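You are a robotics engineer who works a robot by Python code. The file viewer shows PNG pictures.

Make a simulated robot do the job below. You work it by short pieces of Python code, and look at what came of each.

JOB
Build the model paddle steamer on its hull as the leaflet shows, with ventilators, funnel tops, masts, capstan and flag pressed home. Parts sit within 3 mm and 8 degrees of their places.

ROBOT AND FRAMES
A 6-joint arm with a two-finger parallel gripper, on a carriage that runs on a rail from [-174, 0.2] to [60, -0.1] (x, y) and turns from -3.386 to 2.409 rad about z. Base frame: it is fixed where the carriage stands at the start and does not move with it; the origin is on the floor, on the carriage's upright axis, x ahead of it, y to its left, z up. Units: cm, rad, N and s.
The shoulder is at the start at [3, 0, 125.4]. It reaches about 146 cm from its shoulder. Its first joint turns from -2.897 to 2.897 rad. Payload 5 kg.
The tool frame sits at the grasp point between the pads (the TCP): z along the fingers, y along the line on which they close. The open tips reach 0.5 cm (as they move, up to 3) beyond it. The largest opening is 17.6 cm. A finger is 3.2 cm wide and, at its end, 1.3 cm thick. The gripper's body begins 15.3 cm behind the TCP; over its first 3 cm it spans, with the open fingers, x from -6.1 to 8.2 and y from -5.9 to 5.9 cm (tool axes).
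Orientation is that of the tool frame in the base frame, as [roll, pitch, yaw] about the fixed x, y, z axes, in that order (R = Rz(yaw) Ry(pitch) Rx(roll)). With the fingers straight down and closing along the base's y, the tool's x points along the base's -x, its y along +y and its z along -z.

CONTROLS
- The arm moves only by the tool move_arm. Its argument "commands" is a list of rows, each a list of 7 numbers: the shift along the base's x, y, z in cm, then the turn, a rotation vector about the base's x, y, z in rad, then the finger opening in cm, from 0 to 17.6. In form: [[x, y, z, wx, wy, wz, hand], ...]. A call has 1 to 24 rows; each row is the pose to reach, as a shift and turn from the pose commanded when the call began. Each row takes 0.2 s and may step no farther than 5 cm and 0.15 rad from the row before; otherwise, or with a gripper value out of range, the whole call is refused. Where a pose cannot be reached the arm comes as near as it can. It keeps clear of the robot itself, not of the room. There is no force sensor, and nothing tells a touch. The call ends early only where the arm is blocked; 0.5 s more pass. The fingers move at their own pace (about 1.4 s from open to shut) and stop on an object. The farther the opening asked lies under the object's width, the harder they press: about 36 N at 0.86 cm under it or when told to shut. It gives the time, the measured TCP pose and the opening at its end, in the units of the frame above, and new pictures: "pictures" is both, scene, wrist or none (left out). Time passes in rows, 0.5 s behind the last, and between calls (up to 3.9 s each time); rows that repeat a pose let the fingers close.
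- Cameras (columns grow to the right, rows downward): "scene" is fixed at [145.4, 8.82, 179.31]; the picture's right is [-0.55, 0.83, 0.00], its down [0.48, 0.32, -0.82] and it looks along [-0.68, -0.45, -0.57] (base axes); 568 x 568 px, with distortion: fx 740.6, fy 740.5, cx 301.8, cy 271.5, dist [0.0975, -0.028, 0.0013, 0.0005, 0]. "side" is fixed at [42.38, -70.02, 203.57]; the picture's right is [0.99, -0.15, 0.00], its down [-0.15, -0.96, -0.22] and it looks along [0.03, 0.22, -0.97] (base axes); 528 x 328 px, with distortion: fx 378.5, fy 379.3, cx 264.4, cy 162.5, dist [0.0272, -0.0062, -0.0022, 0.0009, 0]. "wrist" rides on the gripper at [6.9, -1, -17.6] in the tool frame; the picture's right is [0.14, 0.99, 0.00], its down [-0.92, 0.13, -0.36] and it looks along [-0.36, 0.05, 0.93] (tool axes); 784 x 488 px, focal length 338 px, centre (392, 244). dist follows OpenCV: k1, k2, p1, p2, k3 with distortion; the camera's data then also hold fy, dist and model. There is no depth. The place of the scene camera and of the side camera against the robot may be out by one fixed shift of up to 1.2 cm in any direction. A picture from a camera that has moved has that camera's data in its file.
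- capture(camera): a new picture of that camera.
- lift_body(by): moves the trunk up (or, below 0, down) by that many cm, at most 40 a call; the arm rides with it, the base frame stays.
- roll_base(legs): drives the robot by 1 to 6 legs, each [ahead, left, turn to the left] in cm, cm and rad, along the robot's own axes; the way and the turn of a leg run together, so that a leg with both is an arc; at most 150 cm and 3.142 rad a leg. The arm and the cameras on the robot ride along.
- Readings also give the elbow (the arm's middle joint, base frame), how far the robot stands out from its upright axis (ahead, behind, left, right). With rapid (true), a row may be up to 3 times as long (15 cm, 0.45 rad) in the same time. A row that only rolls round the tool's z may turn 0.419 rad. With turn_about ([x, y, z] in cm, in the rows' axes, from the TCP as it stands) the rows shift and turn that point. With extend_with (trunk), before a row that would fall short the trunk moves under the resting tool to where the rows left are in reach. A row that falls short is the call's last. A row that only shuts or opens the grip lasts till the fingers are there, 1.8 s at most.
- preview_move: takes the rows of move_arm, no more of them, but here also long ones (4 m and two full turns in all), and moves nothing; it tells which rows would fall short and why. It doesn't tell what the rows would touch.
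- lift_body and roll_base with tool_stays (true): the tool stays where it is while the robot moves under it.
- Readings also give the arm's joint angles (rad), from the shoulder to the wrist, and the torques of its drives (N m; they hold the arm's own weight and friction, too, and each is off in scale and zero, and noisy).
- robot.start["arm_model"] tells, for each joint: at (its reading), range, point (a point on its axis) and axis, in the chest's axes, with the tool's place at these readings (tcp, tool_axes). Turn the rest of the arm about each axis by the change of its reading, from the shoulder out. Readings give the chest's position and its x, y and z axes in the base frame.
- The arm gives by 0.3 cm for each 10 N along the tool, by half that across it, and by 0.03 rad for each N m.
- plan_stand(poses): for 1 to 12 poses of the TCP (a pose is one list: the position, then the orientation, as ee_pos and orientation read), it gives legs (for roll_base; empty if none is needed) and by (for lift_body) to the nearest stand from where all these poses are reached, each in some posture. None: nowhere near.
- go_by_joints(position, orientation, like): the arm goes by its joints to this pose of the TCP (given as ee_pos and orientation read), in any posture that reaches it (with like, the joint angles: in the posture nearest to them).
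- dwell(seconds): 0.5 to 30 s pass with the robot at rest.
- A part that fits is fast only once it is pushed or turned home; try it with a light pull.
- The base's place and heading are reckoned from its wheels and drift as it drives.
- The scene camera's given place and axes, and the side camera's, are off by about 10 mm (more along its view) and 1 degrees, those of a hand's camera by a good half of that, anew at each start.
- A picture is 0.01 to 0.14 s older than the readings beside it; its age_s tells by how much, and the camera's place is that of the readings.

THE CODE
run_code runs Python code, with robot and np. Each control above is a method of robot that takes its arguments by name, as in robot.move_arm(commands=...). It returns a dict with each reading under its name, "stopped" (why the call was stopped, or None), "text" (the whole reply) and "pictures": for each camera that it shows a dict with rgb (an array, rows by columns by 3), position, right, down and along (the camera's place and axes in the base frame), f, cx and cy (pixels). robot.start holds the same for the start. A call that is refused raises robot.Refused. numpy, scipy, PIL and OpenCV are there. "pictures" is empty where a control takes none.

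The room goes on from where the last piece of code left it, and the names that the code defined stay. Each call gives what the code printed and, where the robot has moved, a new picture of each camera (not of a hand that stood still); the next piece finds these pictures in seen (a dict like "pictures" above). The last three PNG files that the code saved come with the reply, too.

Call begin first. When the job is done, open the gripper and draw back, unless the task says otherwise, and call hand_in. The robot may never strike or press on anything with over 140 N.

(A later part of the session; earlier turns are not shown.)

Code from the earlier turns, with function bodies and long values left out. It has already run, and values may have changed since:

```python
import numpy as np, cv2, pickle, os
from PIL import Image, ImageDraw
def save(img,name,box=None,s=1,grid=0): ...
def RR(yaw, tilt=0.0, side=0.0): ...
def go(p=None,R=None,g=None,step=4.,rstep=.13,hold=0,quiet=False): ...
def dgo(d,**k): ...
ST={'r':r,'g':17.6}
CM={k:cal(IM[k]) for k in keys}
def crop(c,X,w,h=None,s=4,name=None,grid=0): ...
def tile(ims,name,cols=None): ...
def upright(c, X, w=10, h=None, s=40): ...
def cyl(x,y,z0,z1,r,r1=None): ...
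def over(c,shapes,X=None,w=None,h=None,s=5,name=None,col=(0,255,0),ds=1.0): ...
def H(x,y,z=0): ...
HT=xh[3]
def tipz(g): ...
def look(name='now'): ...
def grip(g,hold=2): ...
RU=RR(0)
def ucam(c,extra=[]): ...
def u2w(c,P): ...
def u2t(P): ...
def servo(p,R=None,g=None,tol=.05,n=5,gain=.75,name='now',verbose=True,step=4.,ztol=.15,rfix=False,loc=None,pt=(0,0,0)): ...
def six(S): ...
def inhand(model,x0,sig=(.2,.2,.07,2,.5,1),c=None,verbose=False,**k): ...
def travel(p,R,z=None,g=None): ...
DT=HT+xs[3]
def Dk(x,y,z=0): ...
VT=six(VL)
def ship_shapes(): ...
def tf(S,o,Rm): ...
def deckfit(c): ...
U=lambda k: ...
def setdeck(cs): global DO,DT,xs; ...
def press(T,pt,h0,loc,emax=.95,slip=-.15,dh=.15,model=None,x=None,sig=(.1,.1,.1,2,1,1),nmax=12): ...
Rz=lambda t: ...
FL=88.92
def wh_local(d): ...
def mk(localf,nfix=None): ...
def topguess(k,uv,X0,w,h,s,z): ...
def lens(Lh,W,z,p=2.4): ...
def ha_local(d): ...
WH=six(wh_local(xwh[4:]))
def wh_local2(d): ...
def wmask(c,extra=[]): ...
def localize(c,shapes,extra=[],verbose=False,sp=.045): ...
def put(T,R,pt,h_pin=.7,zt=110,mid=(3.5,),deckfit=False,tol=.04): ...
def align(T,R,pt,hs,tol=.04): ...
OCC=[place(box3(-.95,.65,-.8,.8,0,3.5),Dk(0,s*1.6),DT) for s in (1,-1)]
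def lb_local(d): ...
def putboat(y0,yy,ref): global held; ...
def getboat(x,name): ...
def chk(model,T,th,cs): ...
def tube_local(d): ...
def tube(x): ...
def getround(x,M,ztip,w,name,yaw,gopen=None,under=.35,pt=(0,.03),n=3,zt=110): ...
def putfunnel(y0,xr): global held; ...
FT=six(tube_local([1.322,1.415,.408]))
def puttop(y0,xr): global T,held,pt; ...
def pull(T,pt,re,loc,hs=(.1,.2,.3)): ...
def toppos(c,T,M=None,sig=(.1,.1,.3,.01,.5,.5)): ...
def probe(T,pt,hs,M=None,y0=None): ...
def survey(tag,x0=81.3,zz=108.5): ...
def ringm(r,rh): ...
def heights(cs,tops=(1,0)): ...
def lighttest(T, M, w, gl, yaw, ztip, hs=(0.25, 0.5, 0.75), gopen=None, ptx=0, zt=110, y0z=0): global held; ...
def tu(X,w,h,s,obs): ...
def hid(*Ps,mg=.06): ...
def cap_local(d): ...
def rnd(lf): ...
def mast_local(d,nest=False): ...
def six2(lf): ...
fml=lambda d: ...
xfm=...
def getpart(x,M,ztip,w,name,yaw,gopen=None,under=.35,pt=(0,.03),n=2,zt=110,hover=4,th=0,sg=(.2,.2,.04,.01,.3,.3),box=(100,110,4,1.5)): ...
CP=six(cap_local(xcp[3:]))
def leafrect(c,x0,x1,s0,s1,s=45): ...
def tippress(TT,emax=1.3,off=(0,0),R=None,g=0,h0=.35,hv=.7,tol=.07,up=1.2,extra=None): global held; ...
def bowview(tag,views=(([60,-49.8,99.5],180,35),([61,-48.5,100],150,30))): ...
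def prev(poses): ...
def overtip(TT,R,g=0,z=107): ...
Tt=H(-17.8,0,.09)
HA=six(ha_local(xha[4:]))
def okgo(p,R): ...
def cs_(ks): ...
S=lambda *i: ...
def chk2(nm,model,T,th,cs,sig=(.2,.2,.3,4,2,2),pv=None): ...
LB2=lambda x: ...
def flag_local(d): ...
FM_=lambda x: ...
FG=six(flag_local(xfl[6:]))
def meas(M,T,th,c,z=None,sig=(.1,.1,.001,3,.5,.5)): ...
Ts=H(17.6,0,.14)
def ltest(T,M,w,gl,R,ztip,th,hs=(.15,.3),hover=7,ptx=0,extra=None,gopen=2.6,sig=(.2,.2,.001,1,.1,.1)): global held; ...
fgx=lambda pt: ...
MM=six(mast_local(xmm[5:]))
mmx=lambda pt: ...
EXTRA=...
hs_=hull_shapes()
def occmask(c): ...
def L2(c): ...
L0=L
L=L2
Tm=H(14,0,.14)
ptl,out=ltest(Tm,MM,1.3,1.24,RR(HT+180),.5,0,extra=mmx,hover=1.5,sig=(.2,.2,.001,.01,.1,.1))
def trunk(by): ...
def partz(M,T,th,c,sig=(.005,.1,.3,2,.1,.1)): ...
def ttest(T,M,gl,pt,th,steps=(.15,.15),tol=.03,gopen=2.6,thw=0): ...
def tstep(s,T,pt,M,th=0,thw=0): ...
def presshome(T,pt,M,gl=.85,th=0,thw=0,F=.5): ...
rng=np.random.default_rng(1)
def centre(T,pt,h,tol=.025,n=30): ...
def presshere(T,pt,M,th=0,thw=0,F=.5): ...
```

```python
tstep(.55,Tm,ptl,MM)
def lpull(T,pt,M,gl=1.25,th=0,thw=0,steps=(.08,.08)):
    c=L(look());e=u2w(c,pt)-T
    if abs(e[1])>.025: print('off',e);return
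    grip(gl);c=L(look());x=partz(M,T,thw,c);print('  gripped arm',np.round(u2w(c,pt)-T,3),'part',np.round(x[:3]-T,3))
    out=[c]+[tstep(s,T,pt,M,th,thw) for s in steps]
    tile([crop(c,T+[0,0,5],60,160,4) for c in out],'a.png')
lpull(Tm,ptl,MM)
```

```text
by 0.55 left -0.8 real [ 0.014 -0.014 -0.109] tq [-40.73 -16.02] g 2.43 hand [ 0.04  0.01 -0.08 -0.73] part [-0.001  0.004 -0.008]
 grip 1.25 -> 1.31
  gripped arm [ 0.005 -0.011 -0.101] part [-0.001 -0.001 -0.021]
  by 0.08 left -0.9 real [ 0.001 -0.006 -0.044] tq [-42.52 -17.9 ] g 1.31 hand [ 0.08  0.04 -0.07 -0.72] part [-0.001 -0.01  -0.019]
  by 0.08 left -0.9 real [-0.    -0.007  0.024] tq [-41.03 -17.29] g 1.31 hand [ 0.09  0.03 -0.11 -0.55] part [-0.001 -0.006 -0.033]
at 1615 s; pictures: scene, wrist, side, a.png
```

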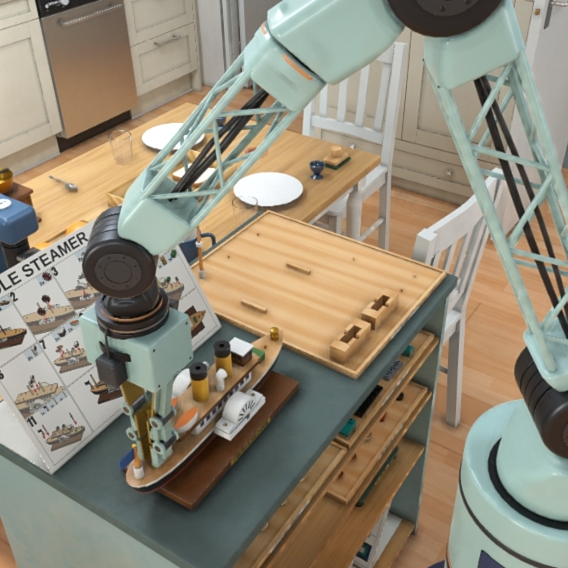

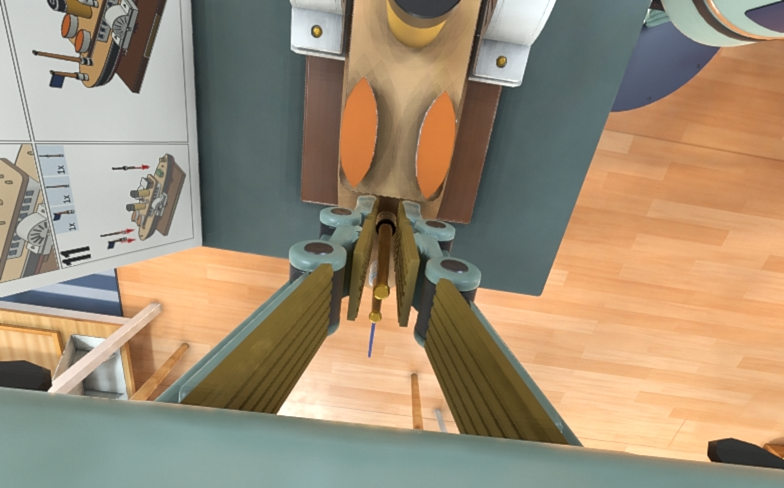

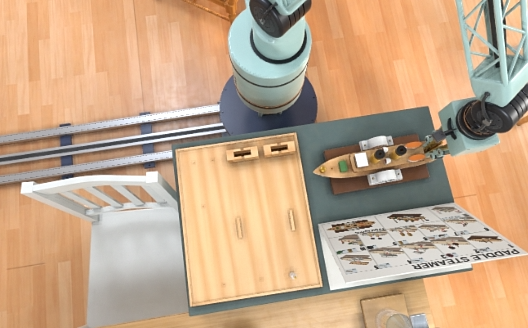

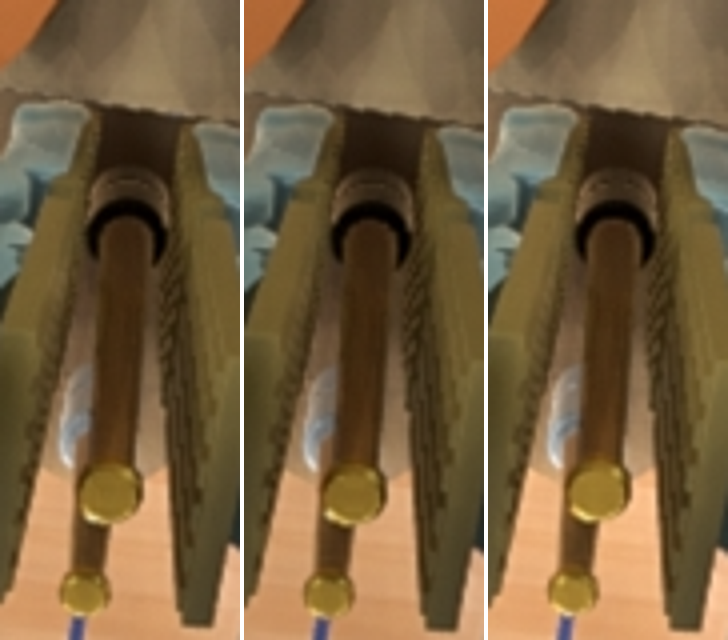

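```python
grip(2.8);c=L(look('rel'));x=meas(MM,Tm,0,c,sig=(.1,.1,.001,.01,.3,.3))
dgo([0,0,3],step=.6,quiet=True);dgo([0,0,9],step=1.2,hold=2,quiet=True)
held=[];c=L(look('rel2'));x=meas(MM,Tm,0,c,sig=(.1,.1,.001,.01,.3,.3));x=meas(FG,Ts,HT,c)
OCC.append(cyl(*Tm[:2],Tm[2],Tm[2]+2,.68));OCC.append(cyl(*Tm[:2],Tm[2],Tm[2]+9.8,.42))
print(ST['p'])
FMM=six(fml(np.r_[.65,1.9,xfm[7:]]))
y0=getpart(xfm,FMM,FL+.5,1.3,'fm',90,gopen=2.8,pt=(.2,.03),zt=112,hover=13.5,sg=(.2,.2,.04,.01,.5,.5),box=(130,260,2.6,8))
```

```text
grip 2.8 -> 2.79
  off [-0.037  0.012  0.   ] ang [0.   0.06 0.16]
  off [-0.06  -0.007 -0.   ] ang [-0.    0.04 -0.21]
  off [-0.025 -0.014 -0.   ] ang [-0.38 -0.12 -0.65]
[ 95.572 -49.021 110.036]
 servo 1 z 105.59 e [-0.03  0.03  0.07] er [-4.9 -4.3  1.2] off [ 0.1  -0.17 -0.11] gap 2.79
 servo 2 z 93.09 e [ 0.01 -0.    0.05] er [-4.9 -4.9  0.4] off [ 0.17 -0.03  0.2 ] gap 2.79
 servo 1 z 92.09 e [-0.03  0.04 -0.05] er [-5.6 -4.9  0.8] off [0.12 0.03 0.1 ] gap 2.79
 grip 1.65 -> 1.71
 grip 0.9500000000000001 -> 1.3
[ 0.156  0.015 -3.055]
  inhand [ 0.159  0.052 -3.024 -0.     0.283 -0.348] gap 2.79
  inhand [ 0.168  0.037 -3.005  0.     0.15  -0.388] gap 1.3
  inhand [ 0.244  0.045 -2.727  0.     0.099  0.253] gap 1.3
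  inhand [ 0.244  0.045 -2.732  0.     0.096  0.239] gap 1.3
at 1638 s; pictures: scene, wrist, side, a.png
```

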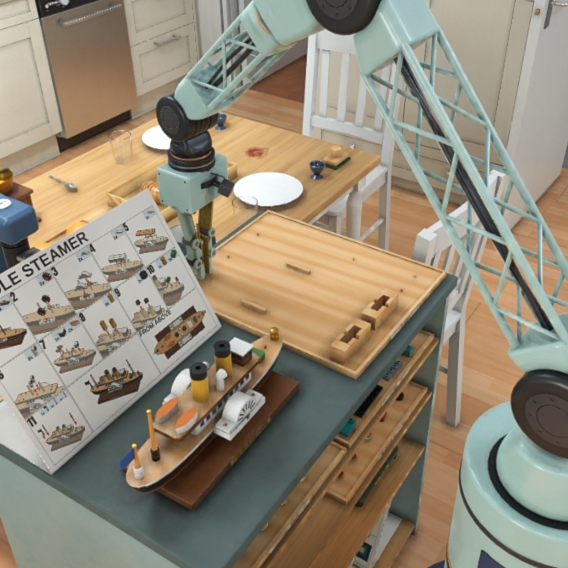

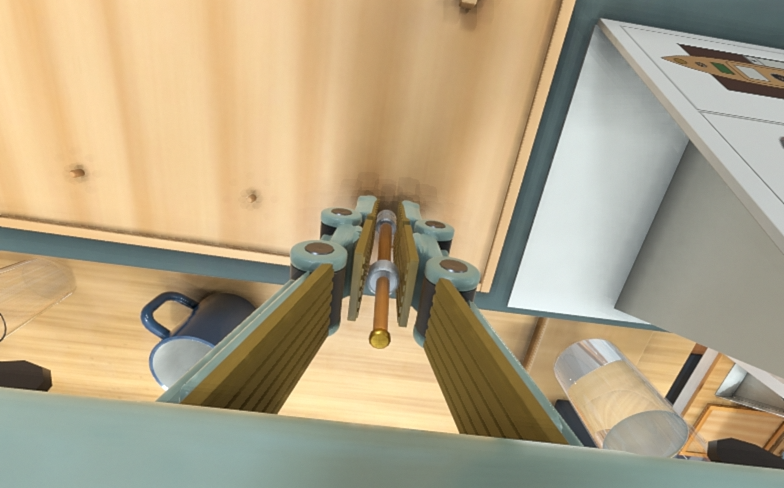

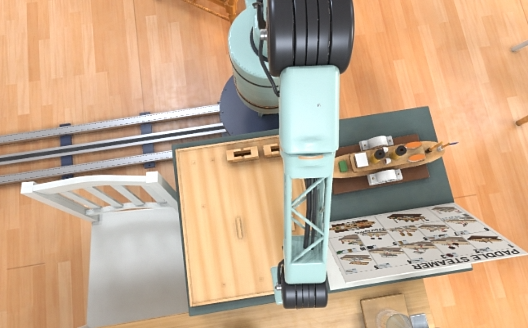

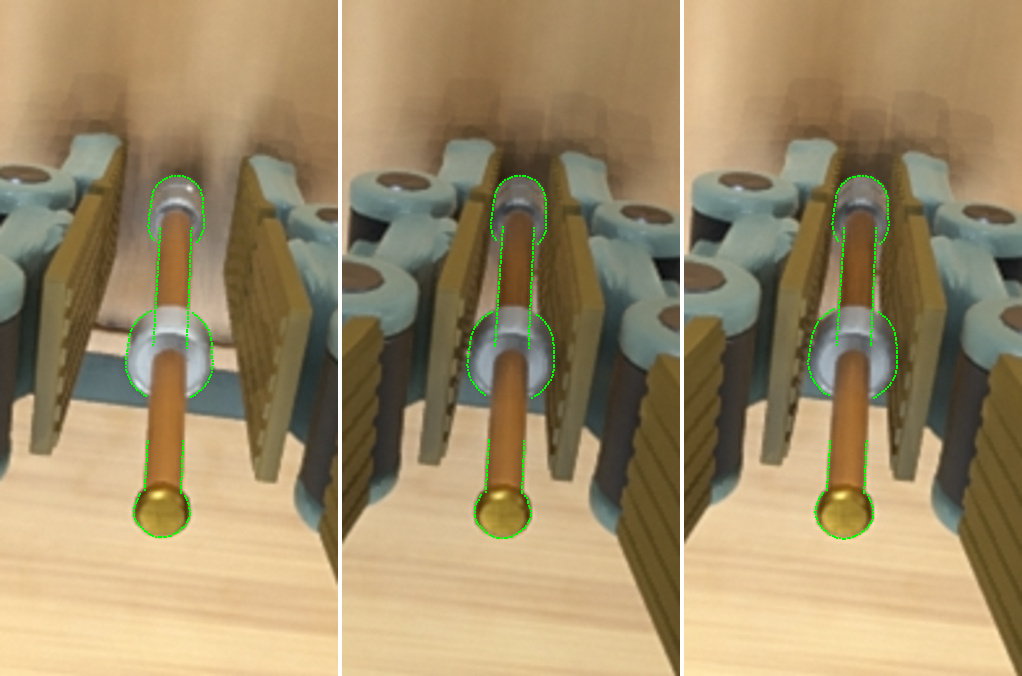

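```python
cs=S(0,5,6,7,8,10,11);xw=chk2('wh',WH,Dk(-7.4,0),DT,cs);roof=WH(xw)[0][0]
roof=roof[roof[:,2]>roof[:,2].mean()]
xh=chk2('ha',HA,H(-11.7,0,0),HT,S(6,7,8,10))
EXTRA+=[(WH(xw)[0][0],{'chan':[-.3,-.4,-.5]})]
dgo([0,0,1.5],step=.3,quiet=True);dgo([0,0,2],step=.6,hold=1,quiet=True);look();assert CM['now']['gap']>1.15
sg_=(.2,.2,.01,.01,.5,.5)
y1=inhand(FMM,y0,sig=sg_)
pt=np.array(y0[:3]);R=RR(HT);T=H(-14.8,0,0)
fmx=lambda pt:[u2t(cyl(pt[0],pt[1],pt[2],pt[2]+9,.75)),u2t(cyl(pt[0],pt[1],pt[2],pt[2]+12.9,.45))]
held=fmx(pt)
put(T,R,pt,mid=(7,),zt=111)
c=align(T,R,pt,(7,3.5,1.25));y=inhand(FMM,y0,sig=sg_)
over(c,ship_shapes()+EXTRA+HA(xh)+CP([*H(-17.8,0,.09),0,0,0])+tf(FMM(y),c['p'],c['R']@RU.T),T+[2,0,1],260,380,3,'a.png');print(c['dloc'],L0(look())['dloc'])
```

```text
wh [ 0.02 -0.03  0.  ] [-0.4  0.1 -0.5] sd [0.01 0.   0.   0.09 0.11 0.13]
ha [ 0.   -0.04  0.06] [-0.3  0.5  0.1] sd [0.01 0.01 0.01 0.26 0.72 0.54]
  inhand [ 0.372  0.054 -3.001 -0.     0.228 -1.37 ] gap 1.3
Traceback (most recent call last):
  File "code57", line 11, in ship_shapes
    def ship_shapes(): return ship(xs)
                              ~~~~^^^^
  File "code52", line 7, in ship
    return S+hull_shapes()
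             ~~~~~~~~~~~^^
  File "code53", line 21, in hull_shapes
    S=hullm(xh);S=[(S[i][0],{'filt':lambda X,c:(X[:,2]>HO[2]-.05)&(np.abs(X[:,0]-HO[0])>4.5)&(np.abs(X[:,1]-HO[1])>4.5)}) for i in (0,4)]
  File "code14", line 100, in hullm
    ox,oy,oz,th,L,y0,y1,xp,yp,hp,rp,xr,hr,rr,wl,wy0,wy1=x
    ^^^^^^^^^^^^^^^^^^^^^^^^^^^^^^^^^^^^^^^^^^^^^^^^^^^
ValueError: not enough values to unpack (expected 17, got 6)
at 1646 s; pictures: scene, wrist, side
```

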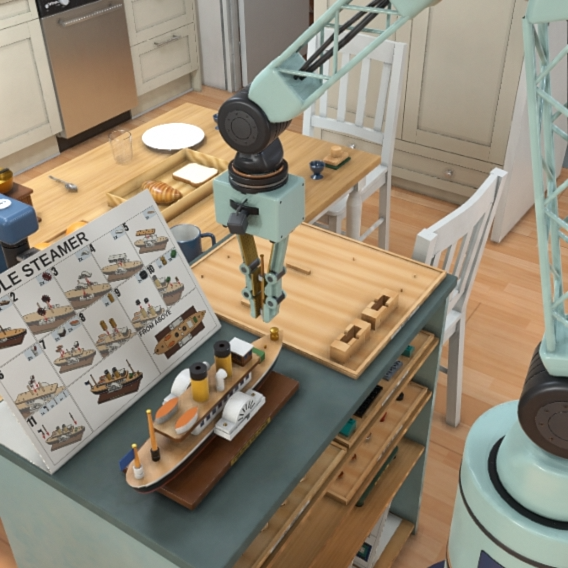

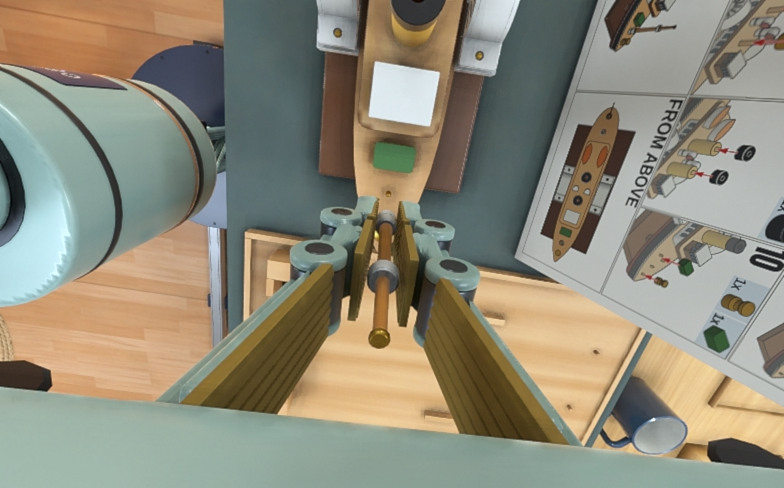

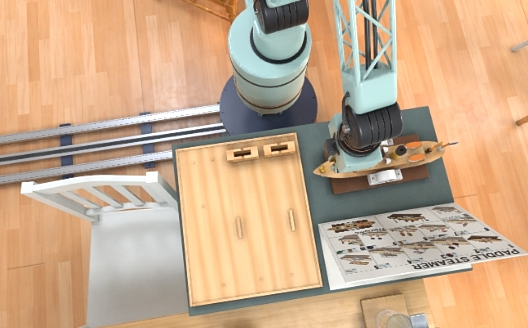

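```python
xhatch=xh
def hull_shapes(): return list(hs_)
c=L(look('t'));print(np.round(u2w(c,pt)-T,3),c['dloc'])
y=inhand(FMM,y0,sig=sg_,c=c)
tile([save(CM[k]['rgb'],None,(360,200,410,355),6) for k in ('fma','fmb','t')]+[over(ucam(CM['t']),FMM(y0),pt+[0,0,8],50,155,6)],'a.png')
```

```text
[-0.167 -0.029  6.804] [ 0.    -0.078  0.011]
  inhand [ 0.157  0.055 -3.002 -0.     0.149 -0.302] gap 1.3
at 1646 s; pictures: a.png
```

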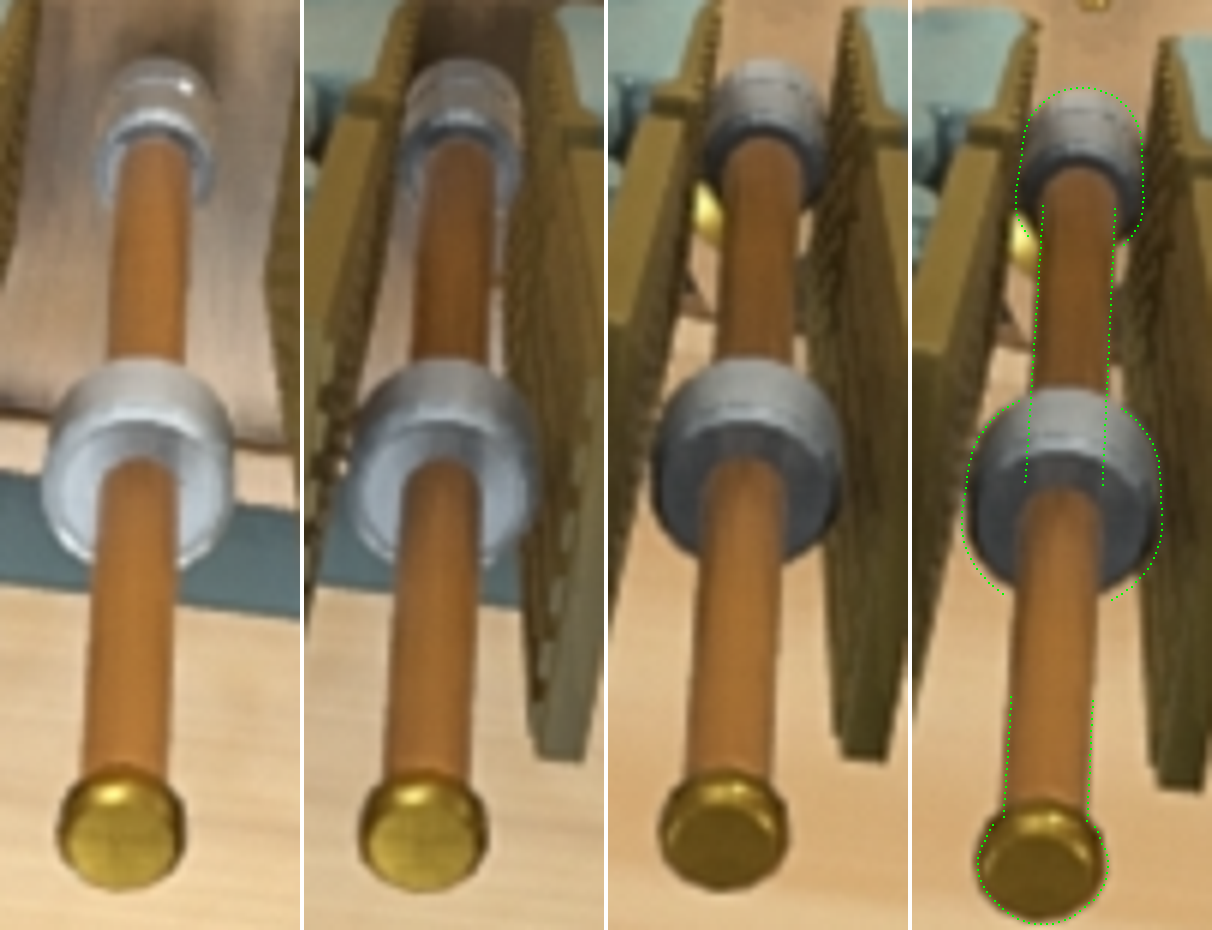

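```python
trunk(.8);ST['r']=robot.dwell(seconds=.5)
pt=np.array([.162,.035,-3.005]);Tf=H(-14.8,0,.14)
c=align(Tf,R,pt,(7,3.5,1.2),tol=.05)
c,hr=centre(Tf,pt,.8,tol=.025,n=16);print(hr,c['er'],ST['r']['trunk travel left (down, up)'])
over(c,ship_shapes()+EXTRA+HA(xhatch)+CP([*H(-17.8,0,.09),0,0,0])+tf(FMM(y),c['p'],c['R']@RU.T),Tf+[2,0,1],260,380,3,'a.png');print(c['dloc'],L0(look())['dloc'])
```

```text
servo 3 z 101.69 e [ 0.   -0.06  0.04] er [0.1 4.8 0.1] off [ 0.16 -0.    0.18] gap 1.3
 servo 1 z 98.19 e [-0.04 -0.07  0.  ] er [0.4 5.4 0.2] off [0.24 0.04 0.18] gap 1.3
 servo 0 z 95.89 e [-0.02 -0.02  0.01] er [0.7 5.2 0.6] off [0.24 0.04 0.18] gap 1.3
 0.91 [-0.02 -0.03]; 0.76 [-0.02 -0.04]; 0.75 [-0.02 -0.03]; 0.85 [0.06 0.04]; 0.89 [0.02 0.  ];
0.8868017911622879 [ 0.     0.005 -0.   ] [-1.7, 33.3]
[-0.018 -0.075 -0.043] [-0.013 -0.066 -0.005]
at 1658 s; pictures: scene, wrist, side, a.png
```

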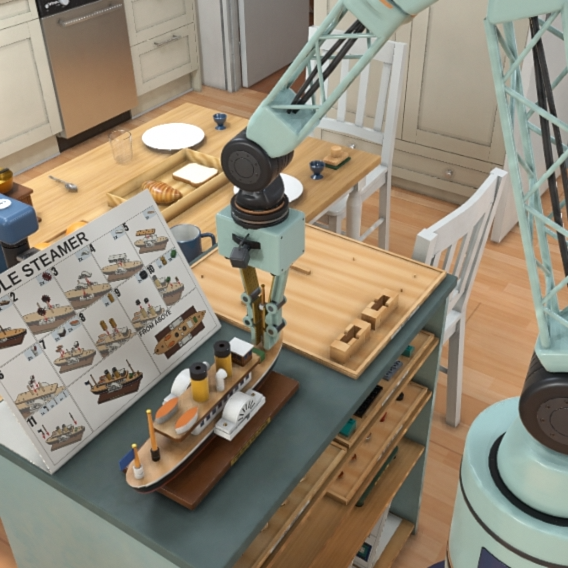

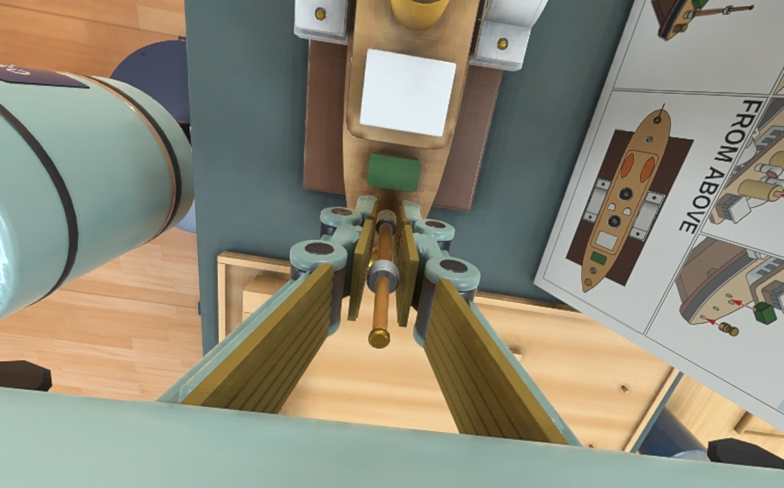

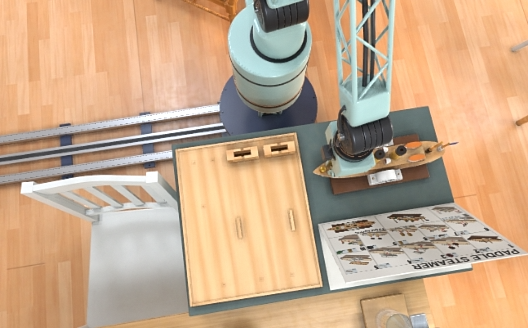

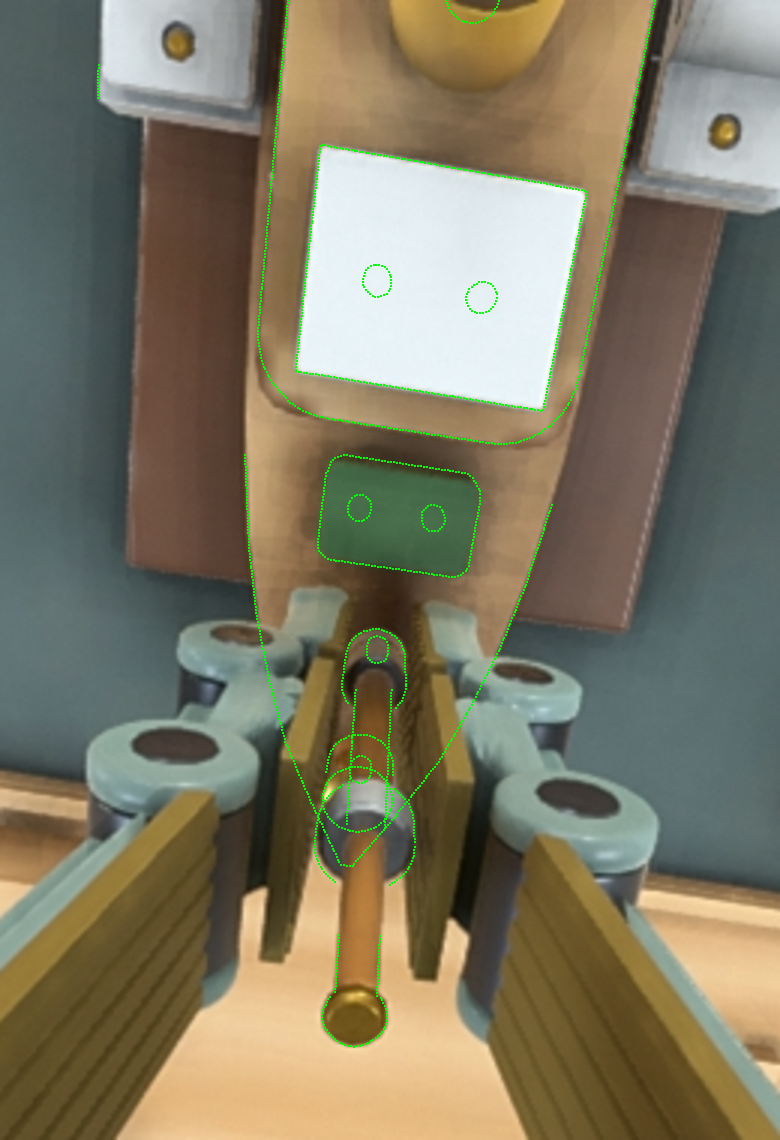

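```python
exp=hr
for s in (-.25,-.2,-.2,-.2):
    c=tstep(s,Tf,pt,FMM);exp+=s
    if (u2w(c,pt)-Tf)[2]-exp>.18: print('blocked');break
print(exp)
```

```text
by -0.25 left -1.5 real [ 0.027 -0.001  0.676] tq [-30.76 -14.19] g 1.3 hand [ 0.17  0.03  0.02 -0.38] part [-0.     0.022 -0.083]
  by -0.20 left -1.3 real [ 0.028 -0.001  0.487] tq [-32.9  -16.79] g 1.3 hand [ 0.17  0.03  0.02 -0.38] part [ 0.002 -0.014  0.464]
  by -0.20 left -1.1 real [0.026 0.001 0.237] tq [-31.03 -16.21] g 1.3 hand [ 0.17  0.03  0.04 -0.37] part [ 0.002 -0.005  0.217]
  by -0.20 left -0.9 real [0.025 0.007 0.023] tq [-31.28 -15.73] g 1.3 hand [ 0.16  0.04  0.   -0.3 ] part [0.002 0.01  0.01 ]
0.03680179116228782
at 1662 s; pictures: scene, wrist, side
```

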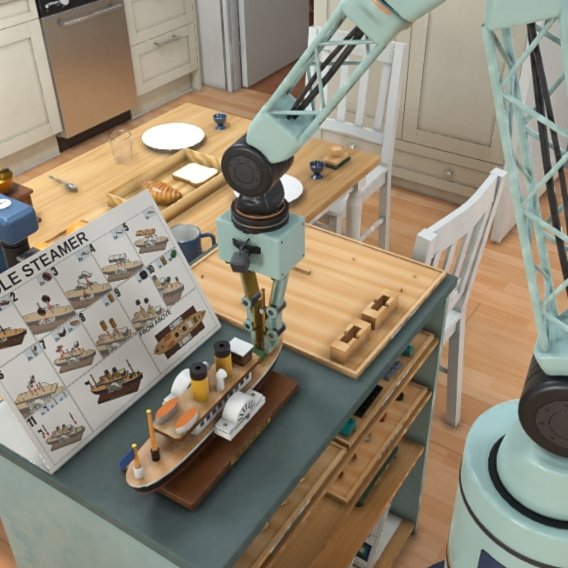

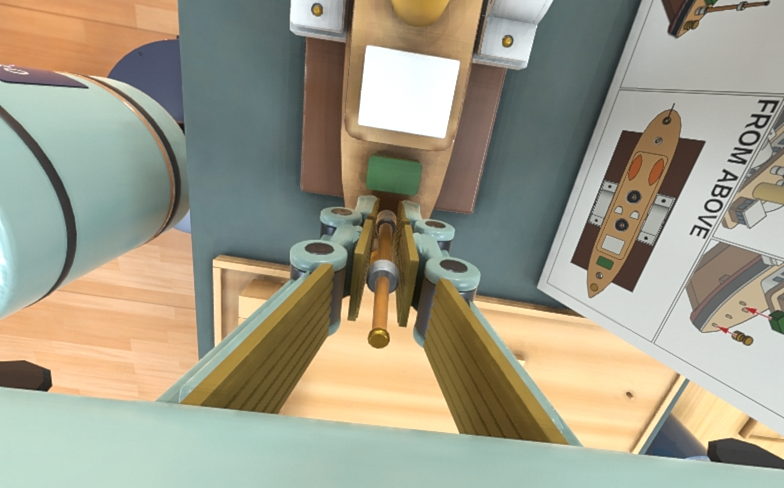

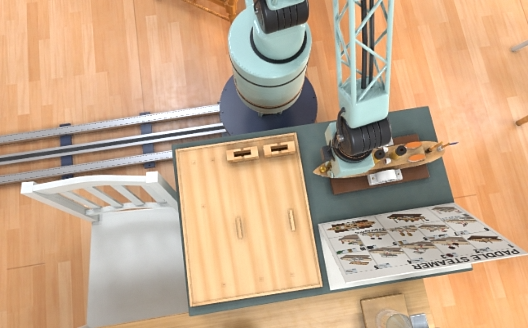

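```python
r0=None
for s in (-.2,-.15,-.12,-.1):
    c=tstep(s,Tf,pt,FMM);r=(u2w(c,pt)-Tf)[2]
    if r0 is None: r0=r
    if r<r0-.08: break
tstep(.15,Tf,pt,FMM)
grip(2.6);c=L(look('rel'));x=meas(FMM,Tf,0,c,sig=(.1,.1,.001,.01,.3,.3));print(' arm',np.round(u2w(c,pt)-Tf,3))
```

```text
by -0.20 left -0.7 real [0.025 0.007 0.018] tq [-27.56 -14.3 ] g 1.3 hand [ 0.16  0.04  0.05 -0.32] part [0.002 0.004 0.011]
  by -0.15 left -0.5 real [ 0.027  0.009 -0.09 ] tq [-28.19 -14.98] g 1.3 hand [ 0.13  0.04  0.07 -0.55] part [0.002 0.015 0.005]
  by 0.15 left -0.7 real [ 0.026  0.008 -0.093] tq [-30.08 -13.14] g 1.3 hand [ 0.13  0.04  0.08 -0.57] part [0.002 0.012 0.006]
 grip 2.6 -> 2.64
  off [0.026 0.009 0.   ] ang [-0.    0.03 -0.07]
 arm [ 0.029  0.01  -0.194]
at 1667 s; pictures: scene, wrist, side
```

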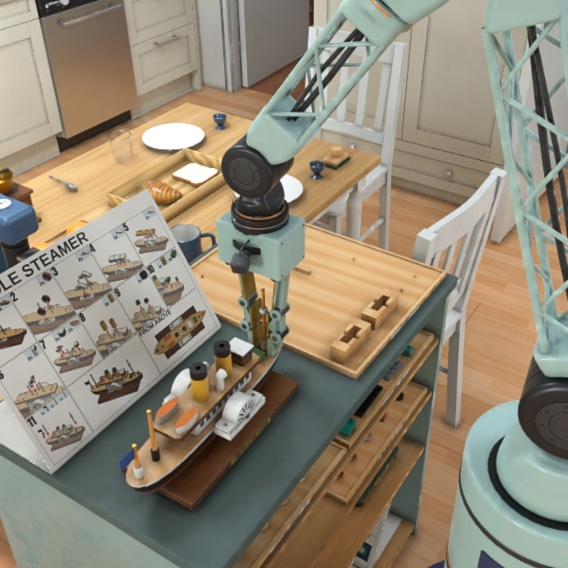

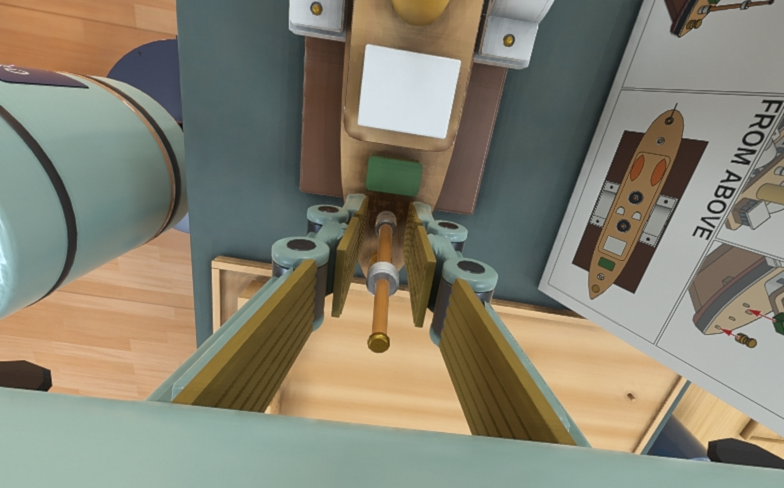

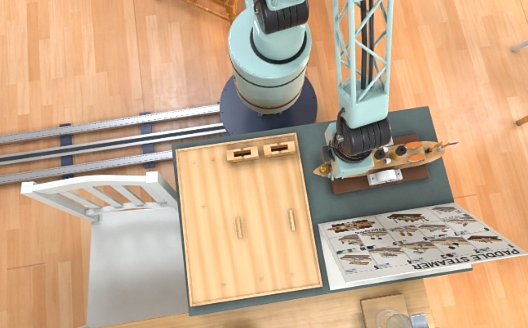

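```python
tstep(.25,Tf,pt,FMM)
lpull(Tf,pt,FMM,gl=1.24)
```

```text
by 0.25 left -0.9 real [ 0.039 -0.032  0.106] tq [-31.26 -14.43] g 2.64 hand [ 0.17  0.08  0.   -0.1 ] part [0.003 0.007 0.006]
off [ 0.039 -0.032  0.107]
at 1668 s; pictures: scene, wrist, side
```

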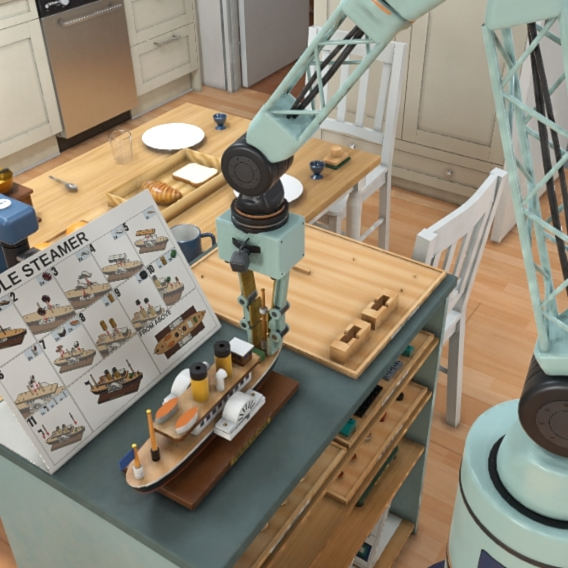

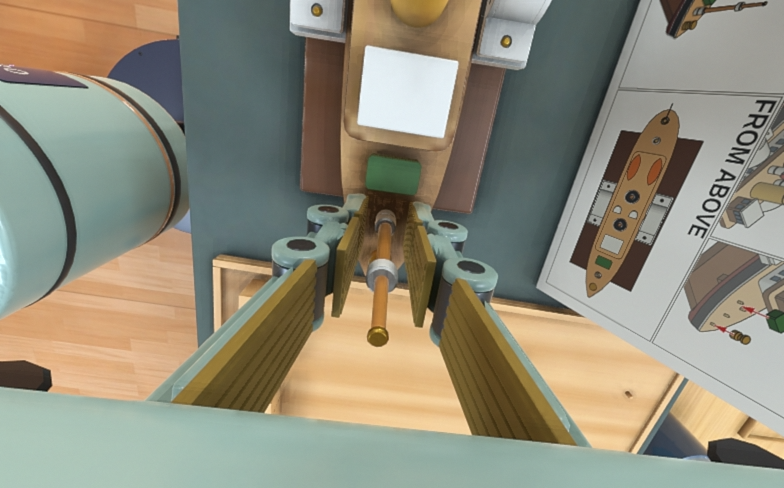

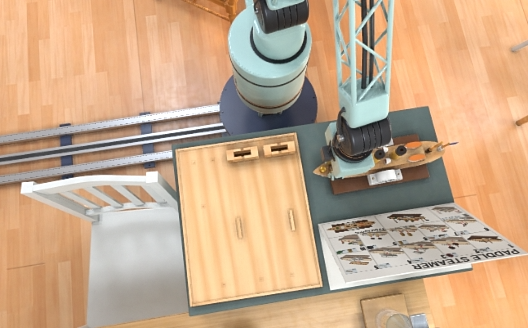

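```python
def centre2(T,pt,h,ty=.015,tx=.08,n=25,y0=0.):
    T=np.array(T)+[0,y0,0]
    for i in range(n):
        hh=h+rng.uniform(-.05,.12);d=np.r_[rng.uniform(-.06,.06),rng.uniform(-.015,.015),0]
        c=servo(T+[0,0,hh]+d,loc=L,pt=pt,step=.3,n=1,verbose=False);e=c['e']=c['e']+d;print(' %.2f'%(hh+e[2]),np.round(e[:2],2),end=';')
        if abs(e[1])<ty and abs(e[0])<tx: break
        ST['dp']=ST['dp']-.3*np.r_[e[:2],0]
    print();return c,hh+e[2]
c,hr=centre2(Tf,pt,0,y0=.007)
lpull(Tf,pt,FMM,gl=1.24)
```

```text
-0.04 [ 0.04 -0.04]; 0.06 [ 0.04 -0.05]; -0.14 [-0.02  0.03]; -0.03 [-0.1  -0.02]; -0.05 [ 0.08 -0.02]; -0.04 [ 0.07 -0.03]; -0.04 [ 0.07 -0.03]; -0.15 [0.02 0.05]; -0.04 [-0.07 -0.  ];
 grip 1.24 -> 1.3
  gripped arm [-0.068  0.006 -0.027] part [0.002 0.011 0.02 ]
  by 0.08 left -1.0 real [-0.07   0.005  0.036] tq [-31.7 -14.9] g 1.3 hand [ 0.25  0.03 -0.03 -0.28] part [0.002 0.003 0.015]
  by 0.08 left -1.1 real [-0.07   0.005  0.04 ] tq [-30.88 -15.4 ] g 1.3 hand [ 0.25  0.03 -0.03 -0.28] part [0.002 0.001 0.016]
at 1677 s; pictures: scene, wrist, side, a.png
```

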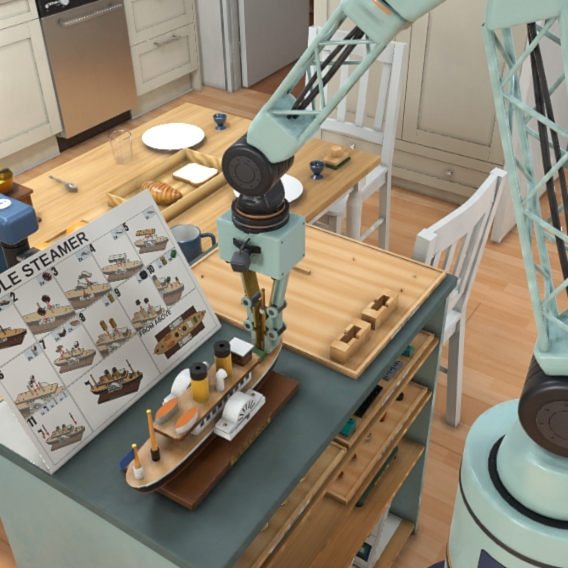

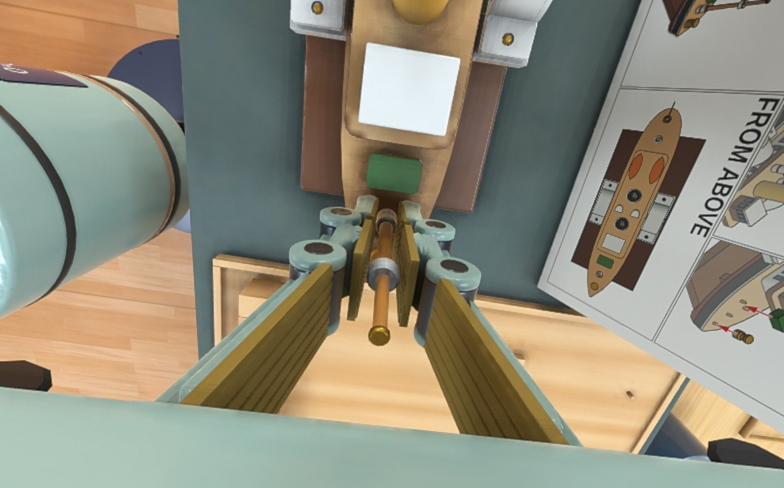

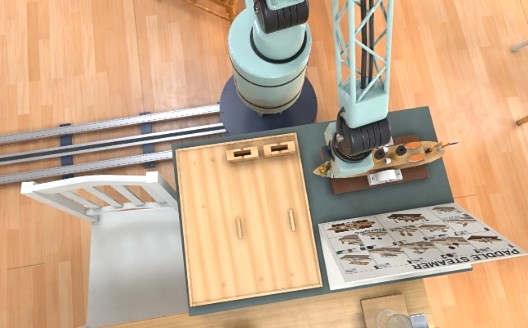

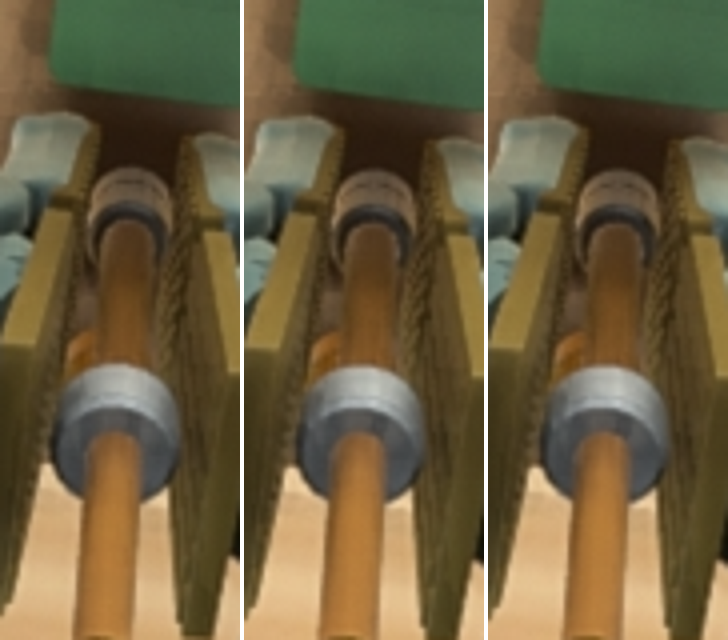

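```python
c=tstep(.08,Tf,pt,FMM)
```

```text
by 0.08 left -1.2 real [-0.068  0.003  0.175] tq [-31.3 -16.4] g 1.3 hand [ 0.29  0.03 -0.05  0.04] part [0.002 0.001 0.012]
at 1679 s; pictures: scene, wrist, side
```

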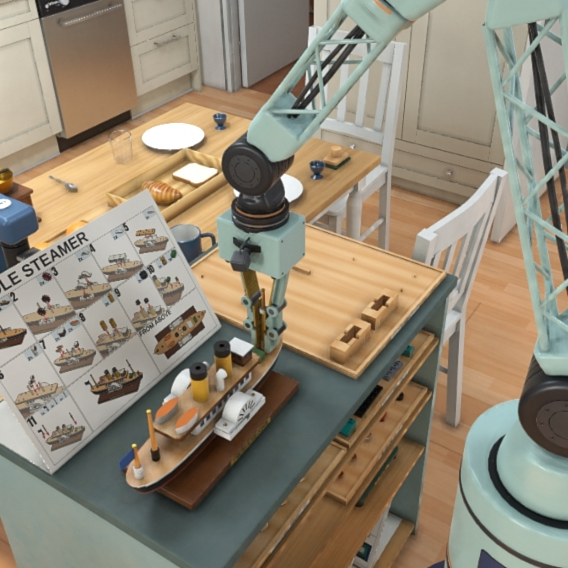

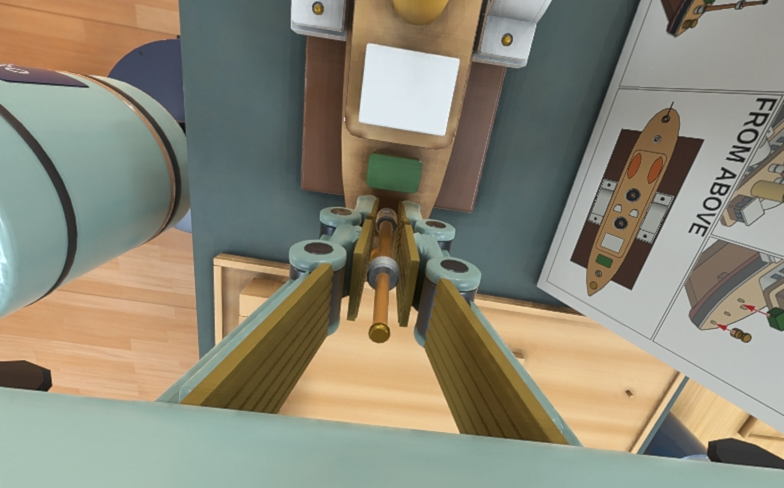

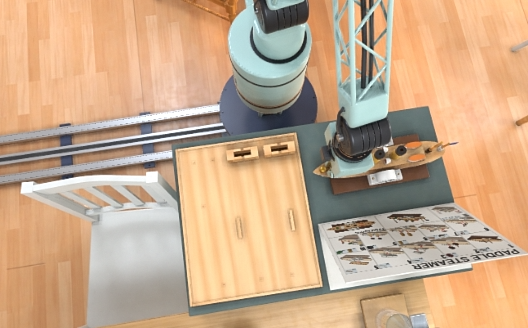

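```python
grip(3.2);c=L(look('rel'));x=meas(FMM,Tf,0,c,sig=(.1,.1,.001,.01,.3,.3))
dgo([0,0,3],step=.6,quiet=True);dgo([0,0,12],step=1.2,hold=2,quiet=True)
held=[];print(ST['p'])
OCC.append(cyl(*Tf[:2],Tf[2],Tf[2]+9,.75));OCC.append(cyl(*Tf[:2],Tf[2],Tf[2]+12.8,.42))
for P,o in VT([0,0,0,0,0,0]): print(np.round(P.min(0),2),np.round(P.max(0),2))
P=VT([0,0,0,0,0,0])[1][0];print([ (np.round(P[i*32:(i+1)*32].mean(0),2),round(np.ptp(P[i*32:(i+1)*32,1])/2,2)) for i in range(3)])
tile([Image.fromarray(upright(CM[k],Dk(0,0,2.5),12,10,55)['rgb']) for k in ('sv5','sv11')],'a.png')
print([k for k in CM if k.startswith('v')])
```

```text
grip 3.2 -> 3.22
  off [0.021 0.005 0.   ] ang [ 0.    0.01 -0.08]
[ 66.559 -49.632 113.114]
[-0.6 -0.6  0. ] [0.6  0.6  2.67]
[-0.6  -0.79  1.88] [0.88 0.79 3.46]
[(array([ 0.88, -0.  ,  2.67]), np.float64(0.79)), (array([ 0.07, -0.  ,  2.67]), np.float64(0.71)), (array([-0.42, -0.  ,  2.67]), np.float64(0.48))]
['va0', 'va1', 'vaa', 'vab', 'va_dark', 'vb0', 'vb1', 'vb2', 'vb3', 'vb4', 'vb5', 'vba', 'vbb']
at 1684 s; pictures: scene, wrist, side, a.png
```

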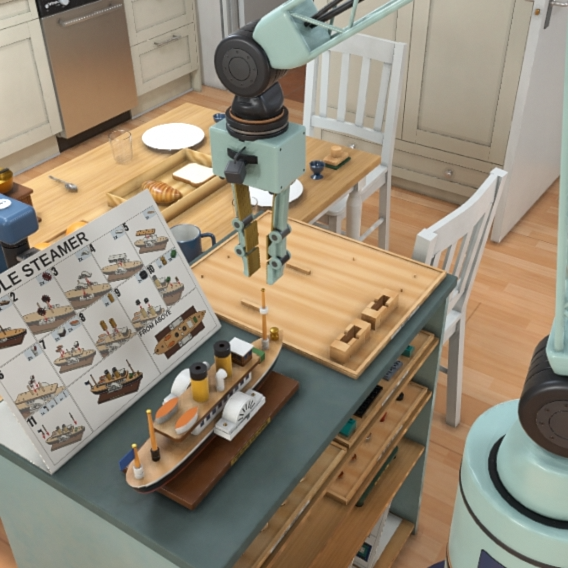

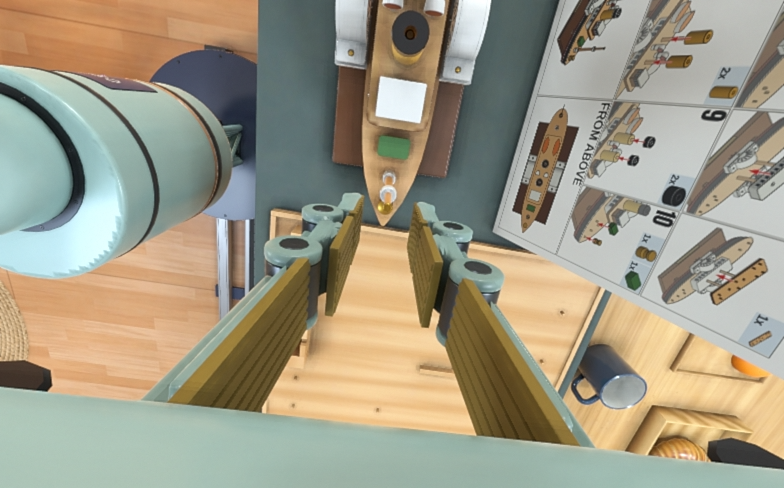

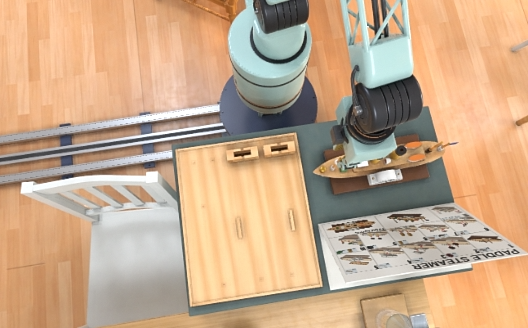

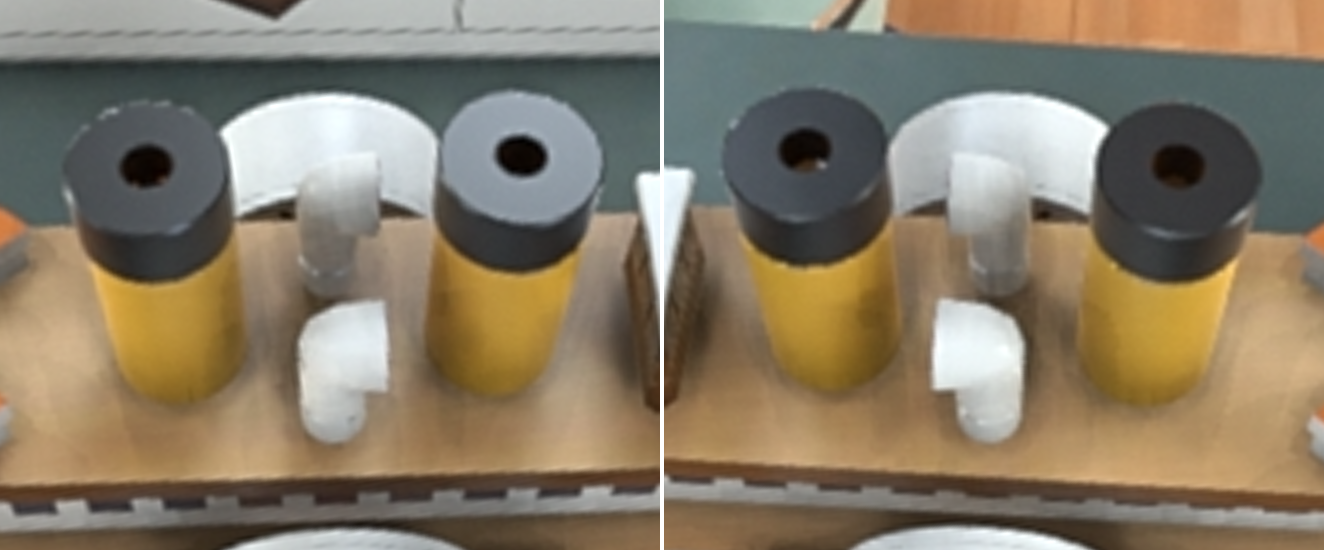

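```python
def checktop(xr):
    global held,Tt,ptl
    Tt=H(xr,0,7.75);ptl=np.array([0,.033,-tipz(2.6)-.35]);held=[u2t(cyl(0,0,ptl[2],ptl[2]+1.5,1.4))];R=RR(HT)
    go(g=3.6,quiet=True);travel(Tt+[0,0,4.5]-R@RU.T@ptl,R,113,3.6)
    servo(Tt+[0,0,2.2],R,loc=L,pt=ptl,step=1,tol=.07,n=3,rfix=True,verbose=False)
    servo(Tt+[0,0,.1],loc=L,pt=ptl,step=.5,tol=.07,n=2,verbose=False)
    c=L(look());x=meas(FT,Tt,0,c,sig=(.1,.1,.001,.01,.1,.1))
    c,hr=centre2(Tt,ptl,0)
    lpull(Tt,ptl,FT,gl=2.48,steps=(.08,.08,.08))
checktop(-3)
```

```text
off [0.001 0.004 0.   ] ang [-0.    0.   -0.01]
 0.05 [-0.02 -0.02]; 0.05 [-0.02 -0.03]; -0.04 [-0.02 -0.02]; -0.14 [-0.11 -0.08]; -0.03 [ 0.12 -0.05]; 0.06 [-0.05  0.03]; 0.06 [-0.04  0.02]; 0.02 [-0.01  0.06]; -0.08 [-0.01  0.05]; 0.02 [-0.01  0.05]; 0.02 [-0.04 -0.08]; 0.02 [ 0.05 -0.02]; -0.08 [ 0.05 -0.03]; 0.03 [-0.04 -0.08]; 0.01 [-0.01  0.06]; 0.03 [0.13 0.02]; 0.02 [-0.06  0.07]; 0.02 [-0.01 -0.01];
 grip 2.48 -> 2.5
  gripped arm [-0.049 -0.005  0.022] part [0.    0.009 0.002]
  by 0.08 left -1.3 real [-0.048  0.006  0.112] tq [-31.27 -18.48] g 2.5 hand [0.07 0.04 0.26 0.25] part [0.    0.01  0.011]
  by 0.08 left -1.3 real [-0.047  0.007  0.22 ] tq [-30.87 -18.17] g 2.5 hand [0.1  0.04 0.1  0.48] part [-0.     0.012 -0.02 ]
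  by 0.08 left -1.4 real [-0.048  0.007  0.22 ] tq [-29.83 -16.8 ] g 2.5 hand [ 0.1   0.04 -0.05  0.34] part [ 0.     0.012 -0.007]
at 1707 s; pictures: scene, wrist, side, a.png
```

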